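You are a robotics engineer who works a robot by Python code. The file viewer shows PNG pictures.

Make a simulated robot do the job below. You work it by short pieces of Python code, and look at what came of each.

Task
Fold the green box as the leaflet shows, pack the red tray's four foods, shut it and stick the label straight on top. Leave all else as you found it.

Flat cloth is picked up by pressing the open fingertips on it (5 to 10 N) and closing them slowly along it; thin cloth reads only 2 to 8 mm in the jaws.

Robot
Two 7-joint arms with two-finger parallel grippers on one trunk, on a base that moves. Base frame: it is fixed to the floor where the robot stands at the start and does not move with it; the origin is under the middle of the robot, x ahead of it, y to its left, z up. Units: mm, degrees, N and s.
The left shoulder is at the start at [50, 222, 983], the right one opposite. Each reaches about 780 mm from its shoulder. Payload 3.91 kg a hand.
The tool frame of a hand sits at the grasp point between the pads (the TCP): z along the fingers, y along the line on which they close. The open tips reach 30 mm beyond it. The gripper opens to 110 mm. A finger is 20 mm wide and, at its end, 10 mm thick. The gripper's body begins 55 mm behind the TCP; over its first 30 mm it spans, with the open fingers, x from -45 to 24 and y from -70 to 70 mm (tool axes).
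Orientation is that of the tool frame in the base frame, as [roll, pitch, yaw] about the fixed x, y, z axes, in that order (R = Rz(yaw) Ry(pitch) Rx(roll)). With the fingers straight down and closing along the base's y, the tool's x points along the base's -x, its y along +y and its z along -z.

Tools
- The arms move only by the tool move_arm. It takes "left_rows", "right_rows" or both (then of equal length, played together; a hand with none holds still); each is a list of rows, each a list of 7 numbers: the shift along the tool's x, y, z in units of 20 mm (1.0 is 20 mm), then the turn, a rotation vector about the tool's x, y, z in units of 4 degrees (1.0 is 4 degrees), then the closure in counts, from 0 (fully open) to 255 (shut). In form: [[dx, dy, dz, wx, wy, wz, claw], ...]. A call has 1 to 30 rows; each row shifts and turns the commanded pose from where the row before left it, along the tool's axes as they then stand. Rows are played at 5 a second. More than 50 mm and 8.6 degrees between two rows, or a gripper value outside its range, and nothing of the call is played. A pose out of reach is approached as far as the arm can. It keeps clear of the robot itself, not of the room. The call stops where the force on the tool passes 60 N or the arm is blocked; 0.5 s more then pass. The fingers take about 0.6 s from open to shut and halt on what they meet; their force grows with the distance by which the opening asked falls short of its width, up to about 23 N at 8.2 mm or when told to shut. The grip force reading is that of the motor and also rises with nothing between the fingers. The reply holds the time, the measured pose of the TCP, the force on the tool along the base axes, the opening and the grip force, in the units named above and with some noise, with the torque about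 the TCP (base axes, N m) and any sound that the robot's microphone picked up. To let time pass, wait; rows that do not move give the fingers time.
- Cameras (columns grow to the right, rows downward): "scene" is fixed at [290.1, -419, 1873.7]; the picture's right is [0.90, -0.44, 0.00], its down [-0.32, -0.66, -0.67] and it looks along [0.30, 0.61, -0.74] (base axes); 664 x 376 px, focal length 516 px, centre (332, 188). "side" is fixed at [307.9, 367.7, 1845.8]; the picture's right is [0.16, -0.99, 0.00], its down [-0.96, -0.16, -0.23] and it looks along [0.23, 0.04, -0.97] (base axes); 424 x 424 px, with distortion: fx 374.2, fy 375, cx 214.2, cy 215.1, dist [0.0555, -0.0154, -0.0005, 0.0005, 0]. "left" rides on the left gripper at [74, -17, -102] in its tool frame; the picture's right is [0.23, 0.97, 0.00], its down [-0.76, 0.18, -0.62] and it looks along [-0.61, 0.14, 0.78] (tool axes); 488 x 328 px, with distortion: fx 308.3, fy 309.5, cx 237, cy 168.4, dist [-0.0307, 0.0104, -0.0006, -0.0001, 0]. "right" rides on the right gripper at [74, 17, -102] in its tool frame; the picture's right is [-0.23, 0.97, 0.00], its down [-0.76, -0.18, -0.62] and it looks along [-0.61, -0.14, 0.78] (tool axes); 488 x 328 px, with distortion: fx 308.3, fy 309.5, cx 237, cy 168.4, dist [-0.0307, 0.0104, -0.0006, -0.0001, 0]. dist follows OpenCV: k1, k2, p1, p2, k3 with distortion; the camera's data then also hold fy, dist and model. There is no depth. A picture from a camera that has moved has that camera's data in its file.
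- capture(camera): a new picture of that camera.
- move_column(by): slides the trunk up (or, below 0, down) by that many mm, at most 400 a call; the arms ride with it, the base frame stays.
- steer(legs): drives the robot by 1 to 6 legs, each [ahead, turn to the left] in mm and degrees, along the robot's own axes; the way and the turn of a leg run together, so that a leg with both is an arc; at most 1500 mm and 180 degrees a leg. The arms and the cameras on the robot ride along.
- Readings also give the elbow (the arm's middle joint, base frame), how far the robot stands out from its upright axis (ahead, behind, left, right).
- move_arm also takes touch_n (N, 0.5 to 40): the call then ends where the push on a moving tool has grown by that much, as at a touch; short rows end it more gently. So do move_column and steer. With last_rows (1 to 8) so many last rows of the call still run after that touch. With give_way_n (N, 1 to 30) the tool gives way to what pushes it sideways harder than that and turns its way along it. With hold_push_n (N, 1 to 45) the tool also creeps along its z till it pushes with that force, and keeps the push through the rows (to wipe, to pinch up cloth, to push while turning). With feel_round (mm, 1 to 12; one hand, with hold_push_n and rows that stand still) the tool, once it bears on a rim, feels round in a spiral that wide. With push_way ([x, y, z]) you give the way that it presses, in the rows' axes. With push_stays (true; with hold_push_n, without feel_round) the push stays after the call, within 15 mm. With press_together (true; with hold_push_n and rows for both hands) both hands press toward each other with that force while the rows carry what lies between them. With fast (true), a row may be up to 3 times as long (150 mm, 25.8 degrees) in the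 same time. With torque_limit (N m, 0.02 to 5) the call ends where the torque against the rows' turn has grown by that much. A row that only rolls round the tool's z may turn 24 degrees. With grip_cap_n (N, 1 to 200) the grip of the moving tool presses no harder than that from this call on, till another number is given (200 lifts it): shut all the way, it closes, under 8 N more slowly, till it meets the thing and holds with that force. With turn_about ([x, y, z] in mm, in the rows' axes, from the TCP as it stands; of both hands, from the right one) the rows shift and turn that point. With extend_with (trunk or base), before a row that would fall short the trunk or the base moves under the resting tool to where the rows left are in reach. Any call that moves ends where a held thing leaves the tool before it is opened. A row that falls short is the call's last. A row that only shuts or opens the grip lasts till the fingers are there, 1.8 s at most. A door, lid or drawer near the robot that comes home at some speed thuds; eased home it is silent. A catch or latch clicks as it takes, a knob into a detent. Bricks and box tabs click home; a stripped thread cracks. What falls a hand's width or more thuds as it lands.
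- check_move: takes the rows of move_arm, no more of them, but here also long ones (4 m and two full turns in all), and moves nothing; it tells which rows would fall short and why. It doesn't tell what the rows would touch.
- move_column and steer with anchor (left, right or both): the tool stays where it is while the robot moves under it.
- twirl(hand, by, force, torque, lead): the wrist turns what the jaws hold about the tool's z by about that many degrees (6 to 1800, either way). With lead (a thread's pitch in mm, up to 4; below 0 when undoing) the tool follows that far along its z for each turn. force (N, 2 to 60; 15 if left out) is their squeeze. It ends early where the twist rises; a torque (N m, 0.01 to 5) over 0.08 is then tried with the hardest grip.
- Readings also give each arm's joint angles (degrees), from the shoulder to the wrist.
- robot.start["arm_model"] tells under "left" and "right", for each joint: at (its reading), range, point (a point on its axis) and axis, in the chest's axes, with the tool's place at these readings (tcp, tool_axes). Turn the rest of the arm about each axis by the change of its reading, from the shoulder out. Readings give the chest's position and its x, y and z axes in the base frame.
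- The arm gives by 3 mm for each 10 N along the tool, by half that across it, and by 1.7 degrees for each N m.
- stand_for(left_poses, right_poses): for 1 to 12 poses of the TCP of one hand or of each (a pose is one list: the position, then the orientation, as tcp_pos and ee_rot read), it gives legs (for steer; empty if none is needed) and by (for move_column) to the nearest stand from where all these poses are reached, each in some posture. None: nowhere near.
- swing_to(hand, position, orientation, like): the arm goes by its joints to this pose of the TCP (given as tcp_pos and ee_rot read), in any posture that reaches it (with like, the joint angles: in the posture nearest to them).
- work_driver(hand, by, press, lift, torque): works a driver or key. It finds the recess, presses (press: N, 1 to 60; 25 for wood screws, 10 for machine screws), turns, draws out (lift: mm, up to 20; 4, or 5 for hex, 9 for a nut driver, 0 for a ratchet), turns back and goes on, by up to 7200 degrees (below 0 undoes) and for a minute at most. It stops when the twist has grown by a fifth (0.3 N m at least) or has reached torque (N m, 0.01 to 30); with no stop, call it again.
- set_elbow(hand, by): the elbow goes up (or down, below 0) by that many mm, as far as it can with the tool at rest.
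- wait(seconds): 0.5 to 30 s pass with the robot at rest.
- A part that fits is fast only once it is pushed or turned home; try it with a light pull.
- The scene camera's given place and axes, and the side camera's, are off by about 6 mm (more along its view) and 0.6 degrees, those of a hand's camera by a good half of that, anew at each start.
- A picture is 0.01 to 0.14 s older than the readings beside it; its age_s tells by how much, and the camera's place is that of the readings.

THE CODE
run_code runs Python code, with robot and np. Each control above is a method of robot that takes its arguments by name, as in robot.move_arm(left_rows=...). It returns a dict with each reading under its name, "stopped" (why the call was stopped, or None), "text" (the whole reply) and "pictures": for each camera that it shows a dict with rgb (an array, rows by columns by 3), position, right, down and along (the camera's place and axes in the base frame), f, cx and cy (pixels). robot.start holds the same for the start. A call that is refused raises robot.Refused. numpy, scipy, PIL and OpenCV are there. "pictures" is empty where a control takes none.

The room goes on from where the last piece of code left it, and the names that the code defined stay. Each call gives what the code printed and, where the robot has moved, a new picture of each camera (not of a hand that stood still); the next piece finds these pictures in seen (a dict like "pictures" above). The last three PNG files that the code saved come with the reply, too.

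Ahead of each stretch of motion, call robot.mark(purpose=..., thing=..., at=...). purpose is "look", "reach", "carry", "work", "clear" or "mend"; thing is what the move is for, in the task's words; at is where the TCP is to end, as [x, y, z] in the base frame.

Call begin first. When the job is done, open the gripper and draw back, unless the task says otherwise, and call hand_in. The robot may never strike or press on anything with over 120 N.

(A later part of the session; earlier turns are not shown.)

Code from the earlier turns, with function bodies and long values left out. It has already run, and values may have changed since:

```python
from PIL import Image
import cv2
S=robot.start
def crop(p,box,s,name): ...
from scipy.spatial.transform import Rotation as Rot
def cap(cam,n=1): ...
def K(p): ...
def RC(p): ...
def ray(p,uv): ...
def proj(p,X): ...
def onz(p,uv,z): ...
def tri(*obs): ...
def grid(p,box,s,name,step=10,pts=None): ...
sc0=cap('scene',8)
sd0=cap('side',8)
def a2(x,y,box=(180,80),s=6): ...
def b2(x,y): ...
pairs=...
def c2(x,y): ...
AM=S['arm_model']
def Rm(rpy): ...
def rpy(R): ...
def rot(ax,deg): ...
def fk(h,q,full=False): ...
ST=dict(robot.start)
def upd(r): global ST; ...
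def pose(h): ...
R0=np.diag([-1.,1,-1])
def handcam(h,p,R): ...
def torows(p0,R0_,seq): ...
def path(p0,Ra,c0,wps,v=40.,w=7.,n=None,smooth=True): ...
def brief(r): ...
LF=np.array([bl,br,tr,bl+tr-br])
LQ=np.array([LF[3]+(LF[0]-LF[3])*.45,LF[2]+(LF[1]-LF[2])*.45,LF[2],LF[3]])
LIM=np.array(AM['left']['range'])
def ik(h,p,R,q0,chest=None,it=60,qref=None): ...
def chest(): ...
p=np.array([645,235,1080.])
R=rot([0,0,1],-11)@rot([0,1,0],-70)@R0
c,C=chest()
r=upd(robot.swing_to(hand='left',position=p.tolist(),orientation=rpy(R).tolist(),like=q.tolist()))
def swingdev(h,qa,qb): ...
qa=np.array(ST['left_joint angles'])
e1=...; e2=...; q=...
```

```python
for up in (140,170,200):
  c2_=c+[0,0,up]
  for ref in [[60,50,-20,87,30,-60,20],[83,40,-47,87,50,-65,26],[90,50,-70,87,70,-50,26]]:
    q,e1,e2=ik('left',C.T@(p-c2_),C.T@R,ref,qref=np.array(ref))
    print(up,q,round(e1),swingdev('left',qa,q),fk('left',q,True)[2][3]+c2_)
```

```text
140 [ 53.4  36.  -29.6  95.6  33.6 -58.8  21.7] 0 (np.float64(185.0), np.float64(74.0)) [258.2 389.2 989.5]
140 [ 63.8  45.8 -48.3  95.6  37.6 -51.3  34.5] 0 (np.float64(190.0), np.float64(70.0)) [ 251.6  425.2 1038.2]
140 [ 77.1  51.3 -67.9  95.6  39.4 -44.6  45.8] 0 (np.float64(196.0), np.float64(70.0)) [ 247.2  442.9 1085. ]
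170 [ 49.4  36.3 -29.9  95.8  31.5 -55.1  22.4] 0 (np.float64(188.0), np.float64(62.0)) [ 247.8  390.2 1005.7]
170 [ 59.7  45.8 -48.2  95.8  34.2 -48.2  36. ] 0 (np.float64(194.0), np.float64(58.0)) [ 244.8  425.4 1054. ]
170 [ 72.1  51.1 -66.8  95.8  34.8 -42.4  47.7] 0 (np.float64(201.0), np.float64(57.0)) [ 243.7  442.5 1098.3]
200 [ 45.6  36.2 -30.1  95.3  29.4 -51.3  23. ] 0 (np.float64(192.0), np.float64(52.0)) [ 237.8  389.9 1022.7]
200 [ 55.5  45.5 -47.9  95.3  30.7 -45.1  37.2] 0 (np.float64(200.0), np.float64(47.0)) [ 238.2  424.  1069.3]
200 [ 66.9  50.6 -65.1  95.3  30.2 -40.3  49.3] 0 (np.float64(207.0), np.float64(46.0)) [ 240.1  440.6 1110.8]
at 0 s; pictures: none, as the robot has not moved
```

```python
p=np.array([645,235,1062.]);R=rot([0,0,1],-11)@rot([0,1,0],-73)@R0
print(proj(handcam('left',p,R),LQ).round().tolist())
robot.mark(purpose='look',thing='leaflet',at=p.tolist())
r=upd(robot.move_column(by=200));brief(r)
c,C=chest()
ref=np.array([60,50,-20,87,30,-60,20.])
q,e1,e2=ik('left',C.T@(p-c),C.T@R,ref,qref=ref)
print(q,swingdev('left',np.array(ST['left_joint angles']),q))
r=upd(robot.swing_to(hand='left',position=p.tolist(),orientation=rpy(R).tolist(),like=q.tolist()));print(r['text'])
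lf=cap('left',8)
Image.fromarray(lf['rgb'][::-1,::-1]).resize((1464,984),Image.LANCZOS).save('a.png')
```

```text
[[404.0, 77.0], [45.0, -6.0], [82.0, 85.0], [357.0, 163.0]]
t=3.1 stopped=None
 left p=[317.9, 448.4, 1250.3] rpy=[-180.0, 0.1, -179.9] F=[0.2, -0.2, 0.2] w=109.8 g=0.0 q=[   7.  119.   17.   92.  122. -110.   10.]
 right p=[401.8, 20.3, 1213.1] rpy=[-180.0, -0.1, 180.0] F=[0.4, 0.0, 0.1] w=109.8 g=0.0 q=[ 112.    6.  -76.   77.  -71.  110. -103.]
[ 41.6  35.6 -29.3  95.2  25.6 -45.5  23.9] (np.float64(197.0), np.float64(47.0))
time_s: 6.7
left_tcp_pos: [645.2, 234.7, 1062.5]
left_ee_rot: [180.0, 73.1, 168.9]
left_wrist_force: [-0.1, 0.6, -0.2]
left_moment: [0.01, 0.0, -0.02]
left_gripper_width: 109.8
left_finger_force: 0.1
left_joint angles: [58.9, 49.2, -59.1, 95.2, 22.6, -37.2, 50.5]
left_elbow: [231.5, 436.5, 1083.5]
right_tcp_pos: [402.3, 21.8, 1214.7]
right_ee_rot: [-180.0, -0.1, 180.0]
right_wrist_force: [-0.4, -0.7, 0.2]
right_moment: [-0.02, -0.04, 0.01]
right_gripper_width: 109.8
right_finger_force: 0.0
right_joint angles: [111.8, 6.4, -75.5, 77.4, -71.3, 110.2, -102.8]
right_elbow: [325.2, -235.2, 1297.7]
trunk travel left (down, up): [-425.0, 57.0]
robot x, y, heading: [1.4, -2.1, 0.2]
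stands out: [688.0, 293.0, 509.0, 301.0]
chest position: [1.4, -0.8, 1183.4]
chest axes: [[1.0, 0.0, 0.0], [0.0, 1.0, 0.0], [0.0, 0.0, 1.0]]
at 7 s; pictures: scene, right, left, side, a.png
```

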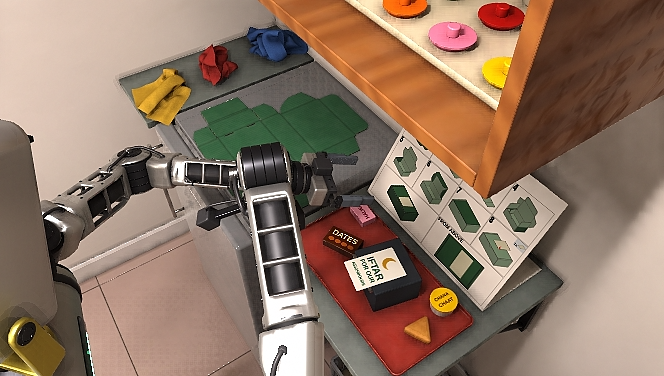

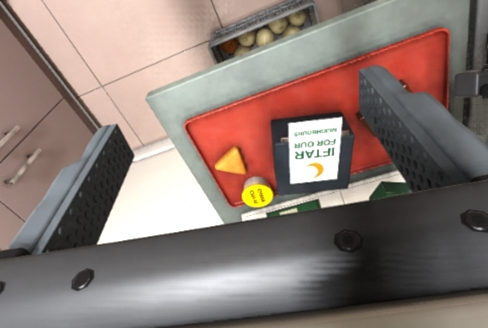

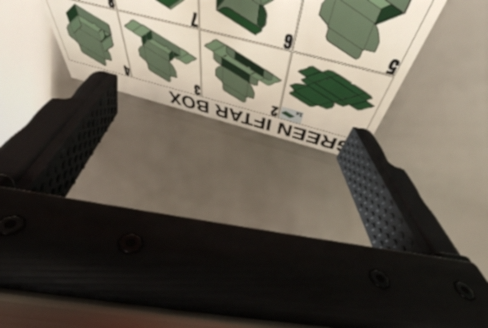

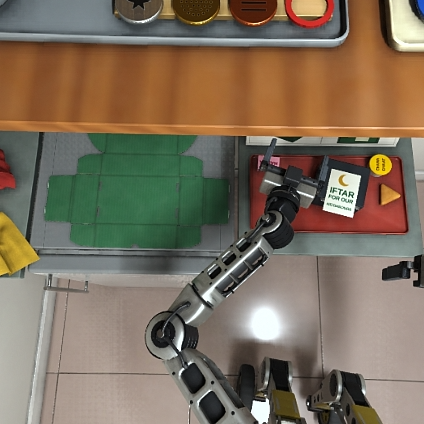

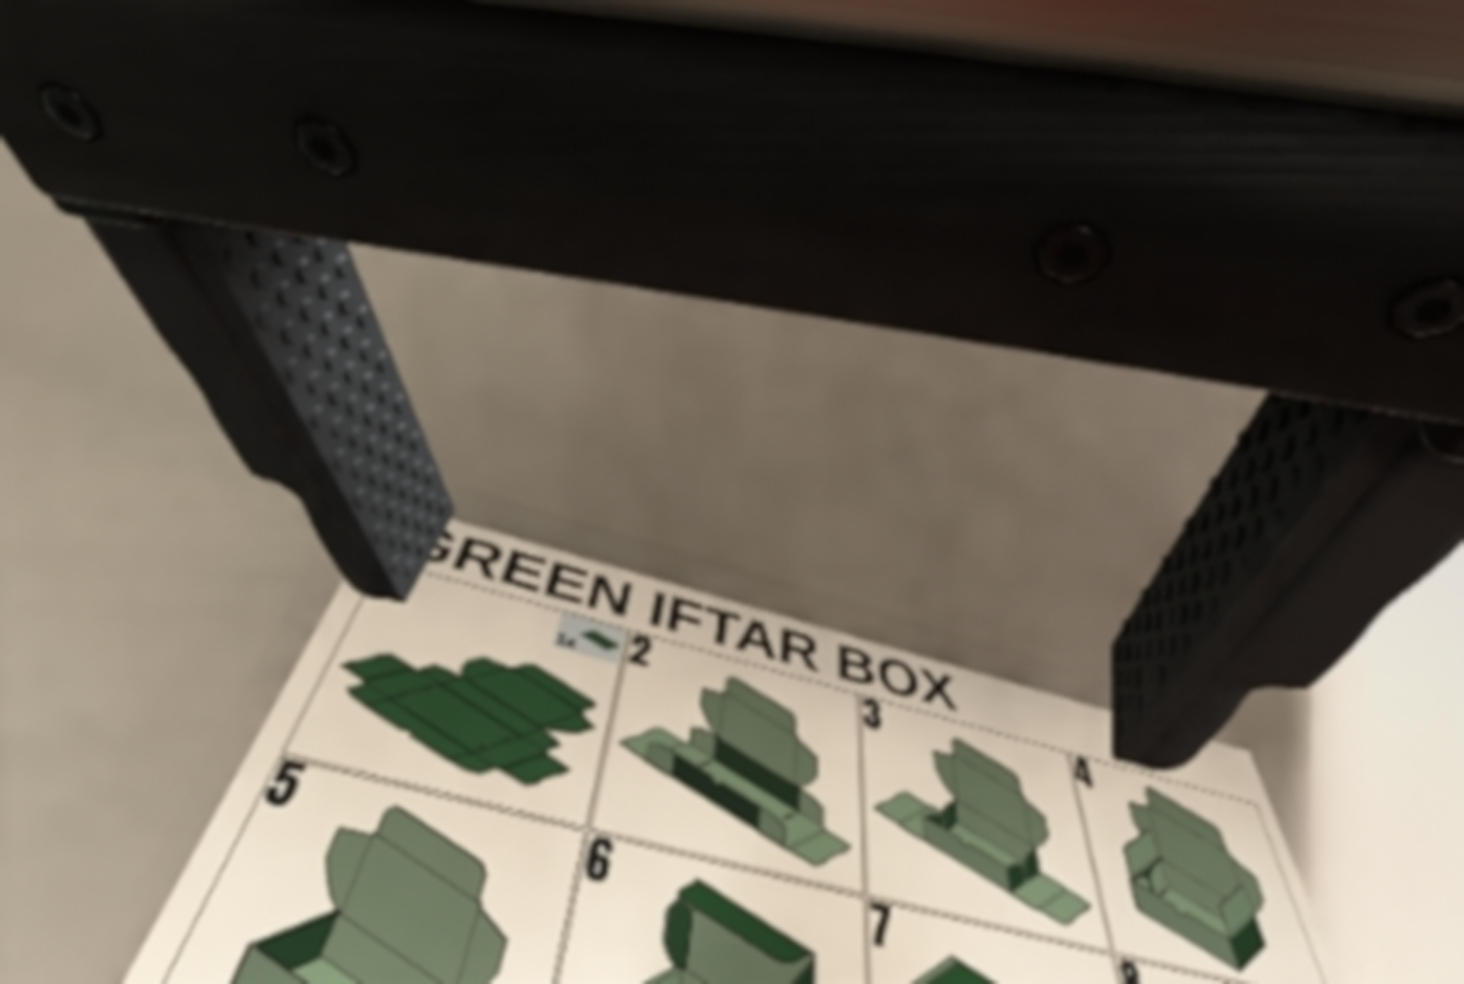

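```python
lf=cap('left',20); rt1=cap('right',8); sc1=cap('scene',20); sd1=cap('side',8); ST1=dict(ST)
def rect(p,o,ex,ey,W,H,s):
    u,v=np.meshgrid(np.arange(int(W*s))/s,np.arange(int(H*s))/s)
    X=o+u.reshape(-1,1)*ex+v.reshape(-1,1)*ey
    X1=(X-p['position'])@RC(p).T;k,d=K(p)
    x=X1[:,0]/X1[:,2];y=X1[:,1]/X1[:,2];r2=x*x+y*y;f=1+d[0]*r2+d[1]*r2*r2
    xd=x*f+2*d[2]*x*y+d[3]*(r2+2*x*x);yd=y*f+d[2]*(r2+2*y*y)+2*d[3]*x*y
    mx=(k[0,0]*xd+k[0,2]).reshape(u.shape).astype(np.float32);my=(k[1,1]*yd+k[1,2]).reshape(u.shape).astype(np.float32)
    mx[(X1[:,2]<=0).reshape(u.shape)]=-10
    return cv2.remap(p['rgb'],mx,my,cv2.INTER_CUBIC)
ex=(LF[2]-LF[3]);ex/=np.linalg.norm(ex);ey=LF[0]-LF[3];ey/=np.linalg.norm(ey)
def sharp(im,s=3,a=1.2):
    f=im.astype(np.float32);return np.clip(f+a*(f-cv2.GaussianBlur(f,(0,0),s)),0,255).astype(np.uint8)
im=rect(lf,LF[3]-20*ex-10*ey,ex,ey,460,220,3.4)
Image.fromarray(sharp(im,5)).save('a.png')
Image.fromarray(sharp(rect(sc1,LF[3]-20*ex-10*ey,ex,ey,460,320,3.2),5,.5)).save('b.png')
```

```text
at 7 s; pictures: a.png, b.png
```

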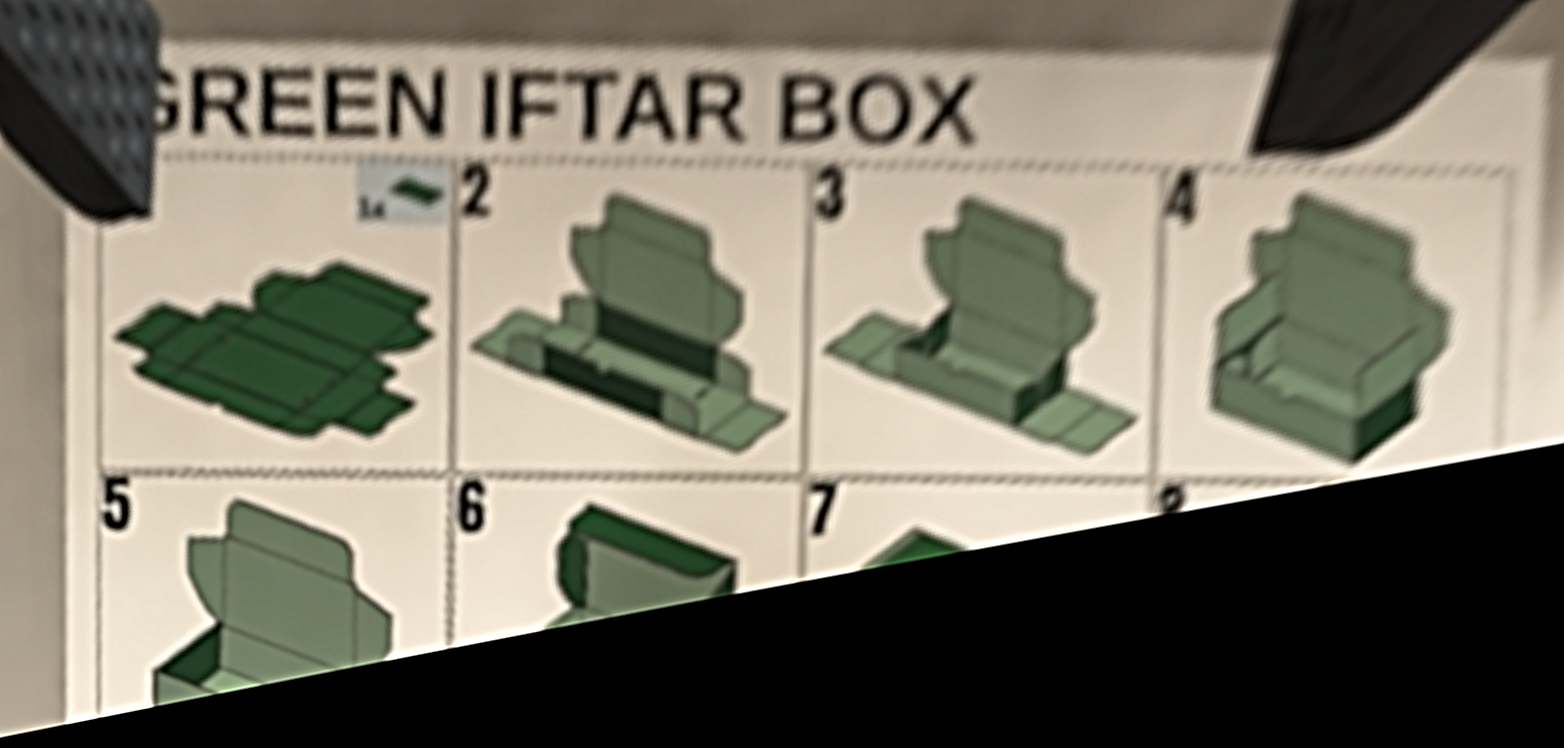

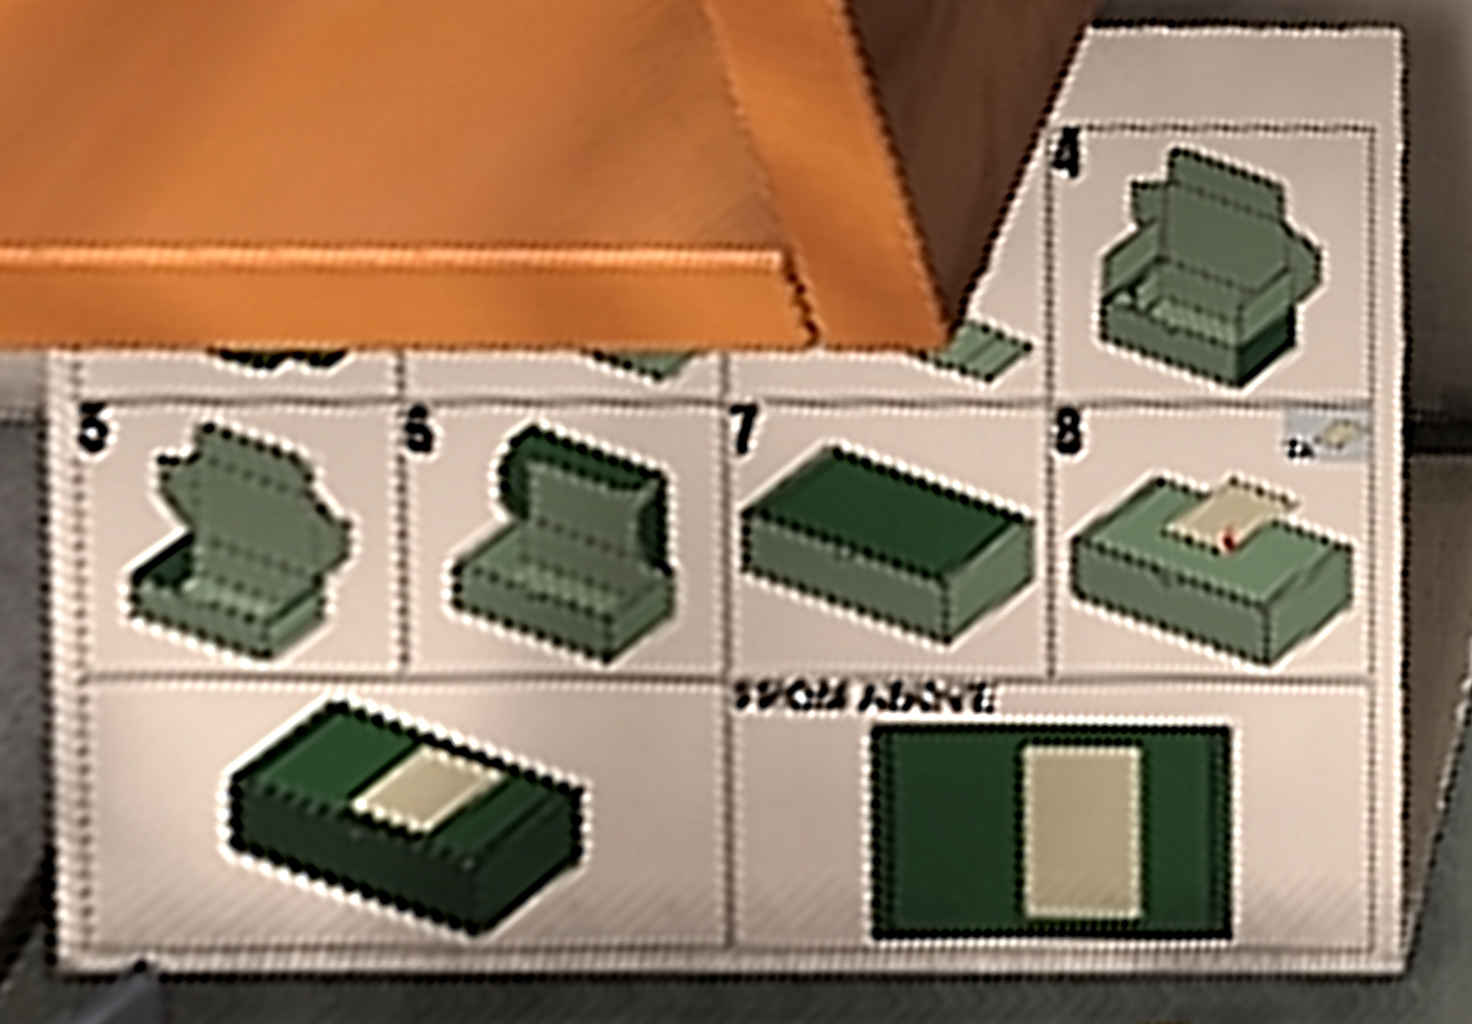

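```python
L0=S['pictures']['left']
grid(L0,(110,110,488,260),4,'a.png')
grid(rt1,(140,10,470,230),4.5,'b.png')
def tips(h,st):
    p=np.array(st[h+'_tcp_pos']);R=Rm(st[h+'_ee_rot']);w=st[h+'_gripper_width']/2
    return np.array([p+R@[x,s*(w+t),30] for s in(-1,1) for x in(-10,10) for t in (0,10)])
A=[]
for pic,st,h,box in[(sc1,ST1,'left',(320,145,380,215)),(sd1,ST1,'left',(255,130,335,200)),(sd1,ST1,'right',(370,245,424,315)),(sd0,S,'right',(335,245,395,315)),(sc0,S,'left',(160,140,210,210)),(sd0,S,'left',(180,260,230,330))]:
    grid(pic,box,7,'t.png',pts=proj(pic,tips(h,st)));A.append(np.array(Image.open('t.png')))
W=max(sum(a.shape[1] for a in A[:3]),sum(a.shape[1] for a in A[3:]))
rows=[np.hstack(A[:3]),np.hstack(A[3:])]
Image.fromarray(np.vstack([np.pad(r_,((0,0),(0,W-r_.shape[1]),(0,0))) for r_ in rows])).save('c.png')
```

```text
at 7 s; pictures: b.png, t.png, c.png
```

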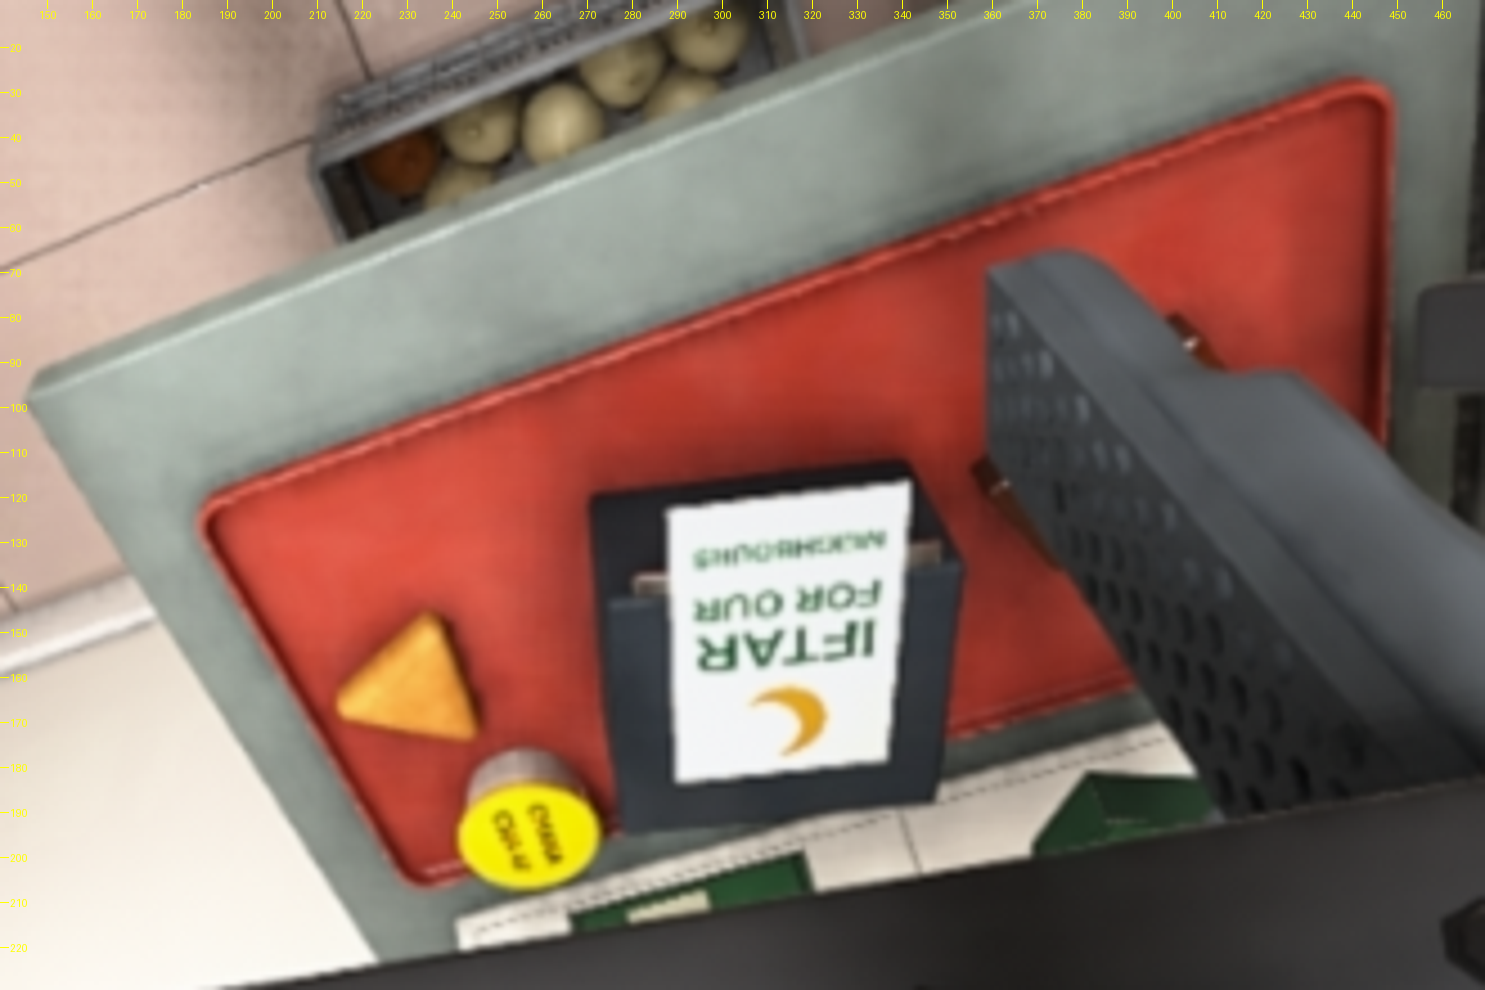

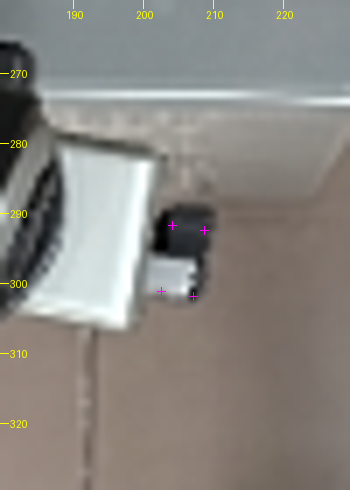

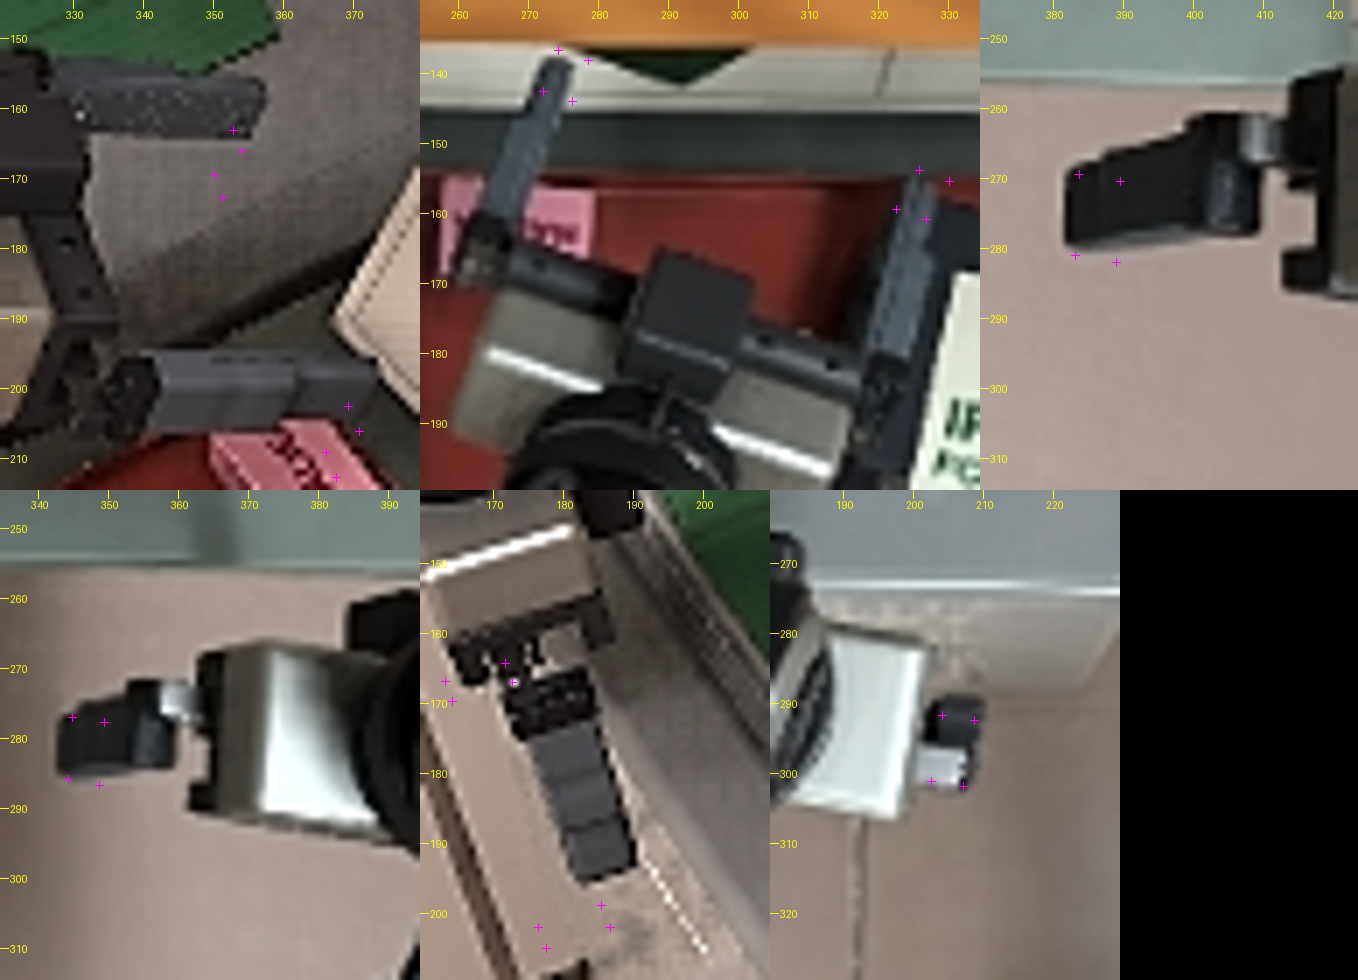

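View /workdir/runs/start0/a.png

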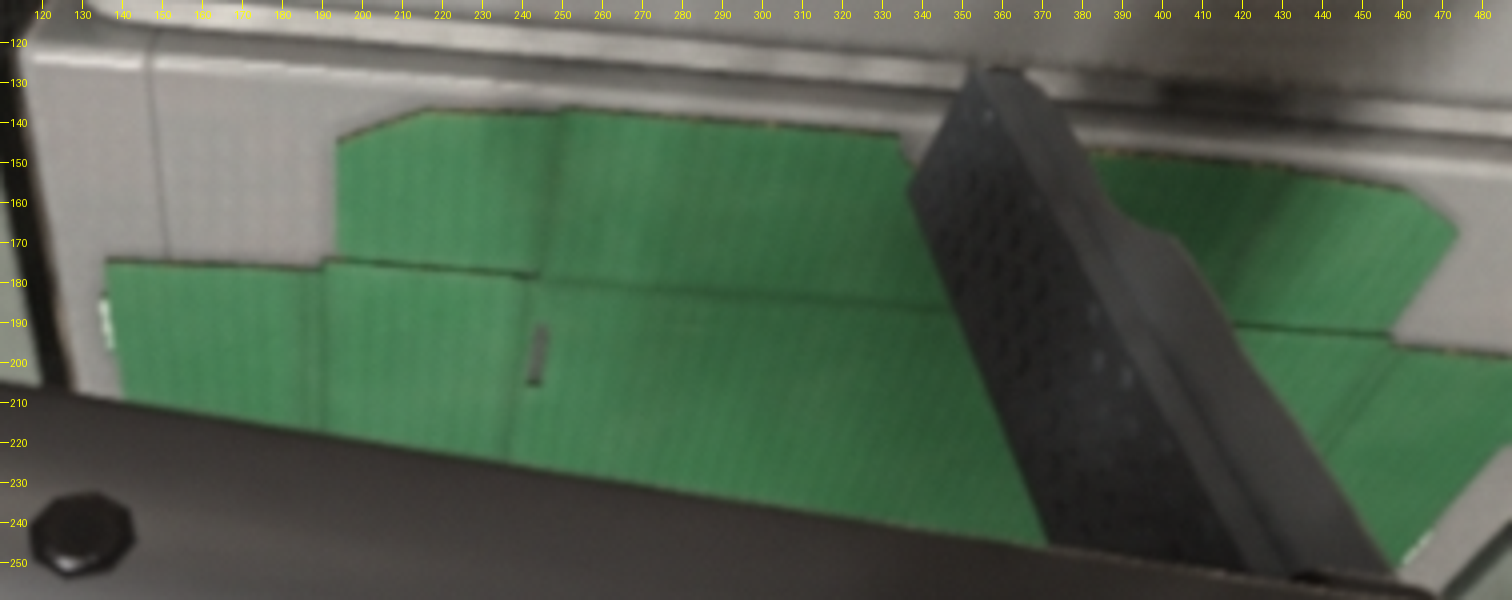

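```python
from scipy.optimize import least_squares
for h,pic,st in[('left',lf,ST1),('right',rt1,ST1)]:
    print(h,proj(pic,tips(h,st)[::2]).round(1).tolist())
A=[]
for h,pic,st,box in[('left',L0,S,(60,55,160,175)),('left',L0,S,(310,105,410,225)),('right',S['pictures']['right'],S,(60,105,160,225)),('right',S['pictures']['right'],S,(330,55,430,175))]:
    grid(pic,box,4,'/tmp/t.png',pts=proj(pic,tips(h,st)));A.append(np.array(Image.open('/tmp/t.png')))
Image.fromarray(np.hstack(A)).save('a.png')
```

```text
left [[120.7, 117.2], [120.7, 78.3], [332.4, 158.5], [349.0, 126.8]]
right [[142.0, 156.8], [125.4, 125.1], [352.7, 115.1], [352.6, 76.2]]
at 7 s; pictures: t.png, a.png
```

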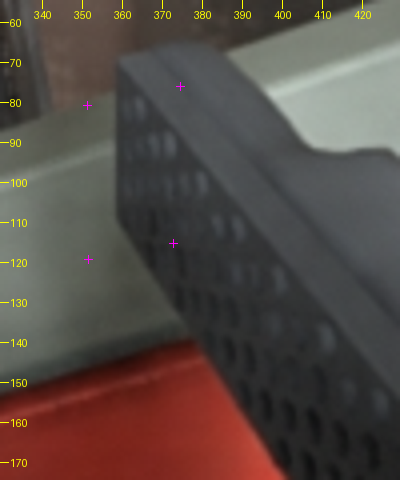

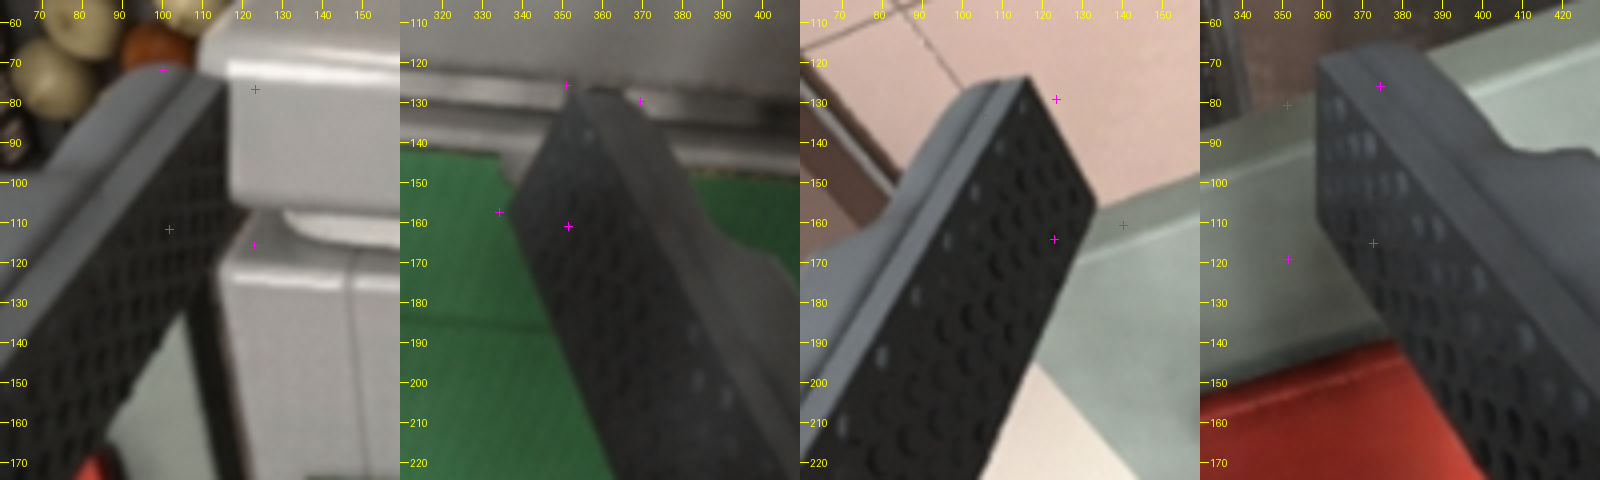

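```python
CAL={k:np.zeros(6) for k in('scene','side','left','right')}
def fix(p,name,cal=None):
    x=(cal or CAL)[name];M=RC(p);q=dict(p)
    q['position']=p['position']+M.T@x[:3]
    M2=Rot.from_rotvec(np.radians(x[3:])).as_matrix()@M
    q['right'],q['down'],q['along']=M2
    return q
def la(x,y): return a2(x,y,(110,110),4)
def rb(x,y): return a2(x,y,(140,10),4.5)
def sdc(x,y): return a2(x,y,(235,125),6)
# blank points in blank frame: u (depth, +back), v (+left); params D,W,H,ear,side,inner
def blankpts(d):
    D,W,H,Ls,Wi,E=d
    return {'FL':(-D/2,W/2),'FR':(-D/2,-W/2),'BL':(D/2,W/2),'BR':(D/2,-W/2),
     'Rin_f':(-Wi/2,-W/2-Ls),'Rin_b':(Wi/2,-W/2-Ls),'Lin_f':(-Wi/2,W/2+Ls),'Lin_b':(Wi/2,W/2+Ls),
     'earBR':(D/2+2,-W/2-E),'earFR':(-D/2-2,-W/2-E),'lidL':(D/2+H,W/2-2),'lidR':(D/2+H,-W/2+2)}
OBS=[]
for k,(u,v) in pairs.items():
    s=1.5 if k[:3] in('lid','ear') else .6
    OBS+=[('scene',sc0,k,u,s),('side',sd0,k,v,s)]
OBS+=[('left',L0,'FR',la(534,276),1),('left',L0,'Rin_f',la(106,260),.8)]
FREE={'lab1':[('scene',sc0,c2(319,412)),('side',sd0,sdc(527,509)),('right',rt1,rb(911,481))],
'lab2':[('scene',sc0,c2(386,556)),('side',sd0,sdc(707,559)),('right',rt1,rb(667,509))],
'lab3':[('scene',sc0,c2(636,474)),('side',sd0,sdc(757,304)),('right',rt1,rb(676,782))],
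'lab4':[('scene',sc0,c2(559,335)),('side',sd0,sdc(579,261)),('right',rt1,rb(888,760))],
'chaat':[('scene',sc0,c2(819,600)),('side',sd0,sdc(874,238)),('right',rt1,rb(529,836))],
'lfR':[('scene',sc0,c2(1013,656)),('side',sd0,sdc(966,131)),('right',rt1,rb(457,918))],
'lfL':[('scene',sc0,c2(438,56)),('side',sd0,sdc(66,120))],
'dispBL':[('scene',sc0,c2(595,288)),('side',sd0,sdc(545,198)),('right',rt1,rb(936,801))],
}
def tp(h,st,x,y,z=30): return np.array(st[h+'_tcp_pos'])+Rm(st[h+'_ee_rot'])@[x,y,z]
KN=[('scene',sc1,tp('left',ST1,-10,56,30),(357.2,156.3),1.2),('scene',sc1,tp('left',ST1,10,56,30),(355,164.3),1.2),('scene',sc1,tp('left',ST1,-10,-56,30),(372.5,195.3),1.5),
('scene',sc0,tp('left',S,0,-61,29),(186.3,194.5),1.2),
('side',sd1,tp('left',ST1,-10,60,30),(274,137.5),1),('side',sd1,tp('left',ST1,-10,-60,30),(325.7,154.3),1.2),
('side',sd1,tp('right',ST1,0,56,30),(381.6,274),.8),('side',sd0,tp('right',S,0,56,30),(342.6,281),.8)]
HC={h:handcam(h,np.zeros(3),np.eye(3)) for h in('left','right')}
TIP=[('left',(10,-1),(116.5,76)),('left',(10,1),(352.5,126.5)),('left',(-10,1),(336.3,156.5)),('right',(10,-1),(116.5,123.5)),('right',(-10,-1),(133.6,156)),('right',(10,1),(358.5,68.8)),('right',(-10,1),(358.5,109))]
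names=list(CAL);fn=list(FREE)
def unpack(x):
    cal={n:x[6*i:6*i+6] for i,n in enumerate(names)}
    return cal,x[24:28],x[28:34],x[34:37],x[37:].reshape(-1,3)
def res(x):
    cal,b,d,tg,F=unpack(x);r=[]
    for n in names:
        s=(6,6,9,.6,.6,.6) if n in('scene','side') else (3,3,4,.35,.35,.35)
        r+=list(cal[n]/s)
    bp=blankpts(d);Rz=rot([0,0,1],b[3])
    for n,p,k,uv,s in OBS: r+=list((proj(fix(p,n,cal),b[:3]+Rz@[*bp[k],0])-uv)/s)
    for i,k in enumerate(fn):
        for n,p,uv in FREE[k]: r+=list((proj(fix(p,n,cal),F[i])-uv)/.7)
    r+=[(F[0,2]-F[1,2])/1,(F[2,2]-F[3,2])/1,(F[5,2]-F[6,2])/1]
    for n,p,X,uv,s in KN: r+=list((proj(fix(p,n,cal),X)-uv)/s)
    for h,(a,s),uv in TIP: r+=list((proj(fix(HC[h],h,cal),np.array([a/10*tg[0],s*tg[1],tg[2]]))-uv)/1.)
    r+=list((tg-[10,55.3,30])/[.4,.8,.8])
    return np.array(r)
x0=np.r_[np.zeros(24),551,611,880,8.4,137,213,63,130,124,60,10,55,30,np.concatenate([tri(*[(p,uv) for n,p,uv in FREE[k]])[0] for k in fn])]
so=least_squares(res,x0);cal,b,d,tg,F=unpack(so.x)
sig=np.sqrt(np.diag(np.linalg.inv(so.jac.T@so.jac)))
print(so.cost,len(so.fun),np.abs(so.fun).max())
np.set_printoptions(precision=2)
print(cal);print(b,sig[24:28]);print(d,tg);print(dict(zip(fn,F)))
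CAL=cal
```

```text
22.413910455601695 158 2.2867467913461326
{'scene': array([ 0.89,  1.74, -2.8 ,  0.84,  0.49,  0.16]), 'side': array([  6.66,  -0.35, -12.33,   0.17,   0.13,   0.14]), 'left': array([ 0.78,  0.81,  1.05,  0.15,  0.21, -0.04]), 'right': array([ 2.06,  0.28,  5.4 ,  0.44,  0.59, -0.32])}
[546.09 617.27 851.85   8.25] [1.78 1.91 2.46 0.22]
[140.39 224.41  65.12 137.64 127.31  63.31] [ 9.74 56.39 29.52]
{'lab1': array([575.89, 129.79, 932.16]), 'lab2': array([568.15,  54.19, 932.15]), 'lab3': array([682.05,  42.13, 933.61]), 'lab4': array([689.17, 118.37, 933.65]), 'chaat': array([740.16, -22.61, 887.13]), 'lfR': array([813.03, -71.05, 858.44]), 'lfL': array([752.64, 344.39, 858.29]), 'dispBL': array([717.17, 135.45, 930.72])}
at 7 s; pictures: none, as the robot has not moved
```

```python
from PIL import ImageDraw
B0=b[:3].copy();RB=rot([0,0,1],b[3]);ZT=850.
def top(p,name,u0,u1,v0,v1,z=852,s=2.,o=None,R=None,step=50,marks=()):
    o=B0 if o is None else o;R=RB if R is None else R
    q=fix(p,name)
    im=rect(q,np.r_[o[:2],z]+R@[u1,v1,0],-R[:,1],-R[:,0],v1-v0,u1-u0,s)
    im=Image.fromarray(im);dr=ImageDraw.Draw(im)
    for v in range(int(np.ceil(v0/step))*step,int(v1),step):
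        X=(v1-v)*s;dr.line([(X,0),(X,8)],fill=(255,255,0));dr.text((X-8,9),str(v),fill=(255,255,0))
        for u in range(int(np.ceil(u0/step))*step,int(u1),step):
            Y=(u1-u)*s;dr.point([(X,Y),(X+1,Y),(X,Y+1),(X+1,Y+1)],fill=(255,255,0))
    for u in range(int(np.ceil(u0/step))*step,int(u1),step):
        Y=(u1-u)*s;dr.line([(0,Y),(8,Y)],fill=(255,255,0));dr.text((10,Y-5),str(u),fill=(255,255,0))
    for (u,v) in marks:
        X=(v1-v)*s;Y=(u1-u)*s;dr.line([(X-5,Y),(X+5,Y)],fill=(255,0,255));dr.line([(X,Y-5),(X,Y+5)],fill=(255,0,255))
    return im
top(sc1,'scene',-250,420,-330,330,s=2).save('a.png')
top(sd1,'side',-280,220,-330,400,s=2).save('b.png')
top(L0,'left',-240,100,-300,300,s=2.5).save('c.png')
```

```text
at 7 s; pictures: a.png, b.png, c.png
```

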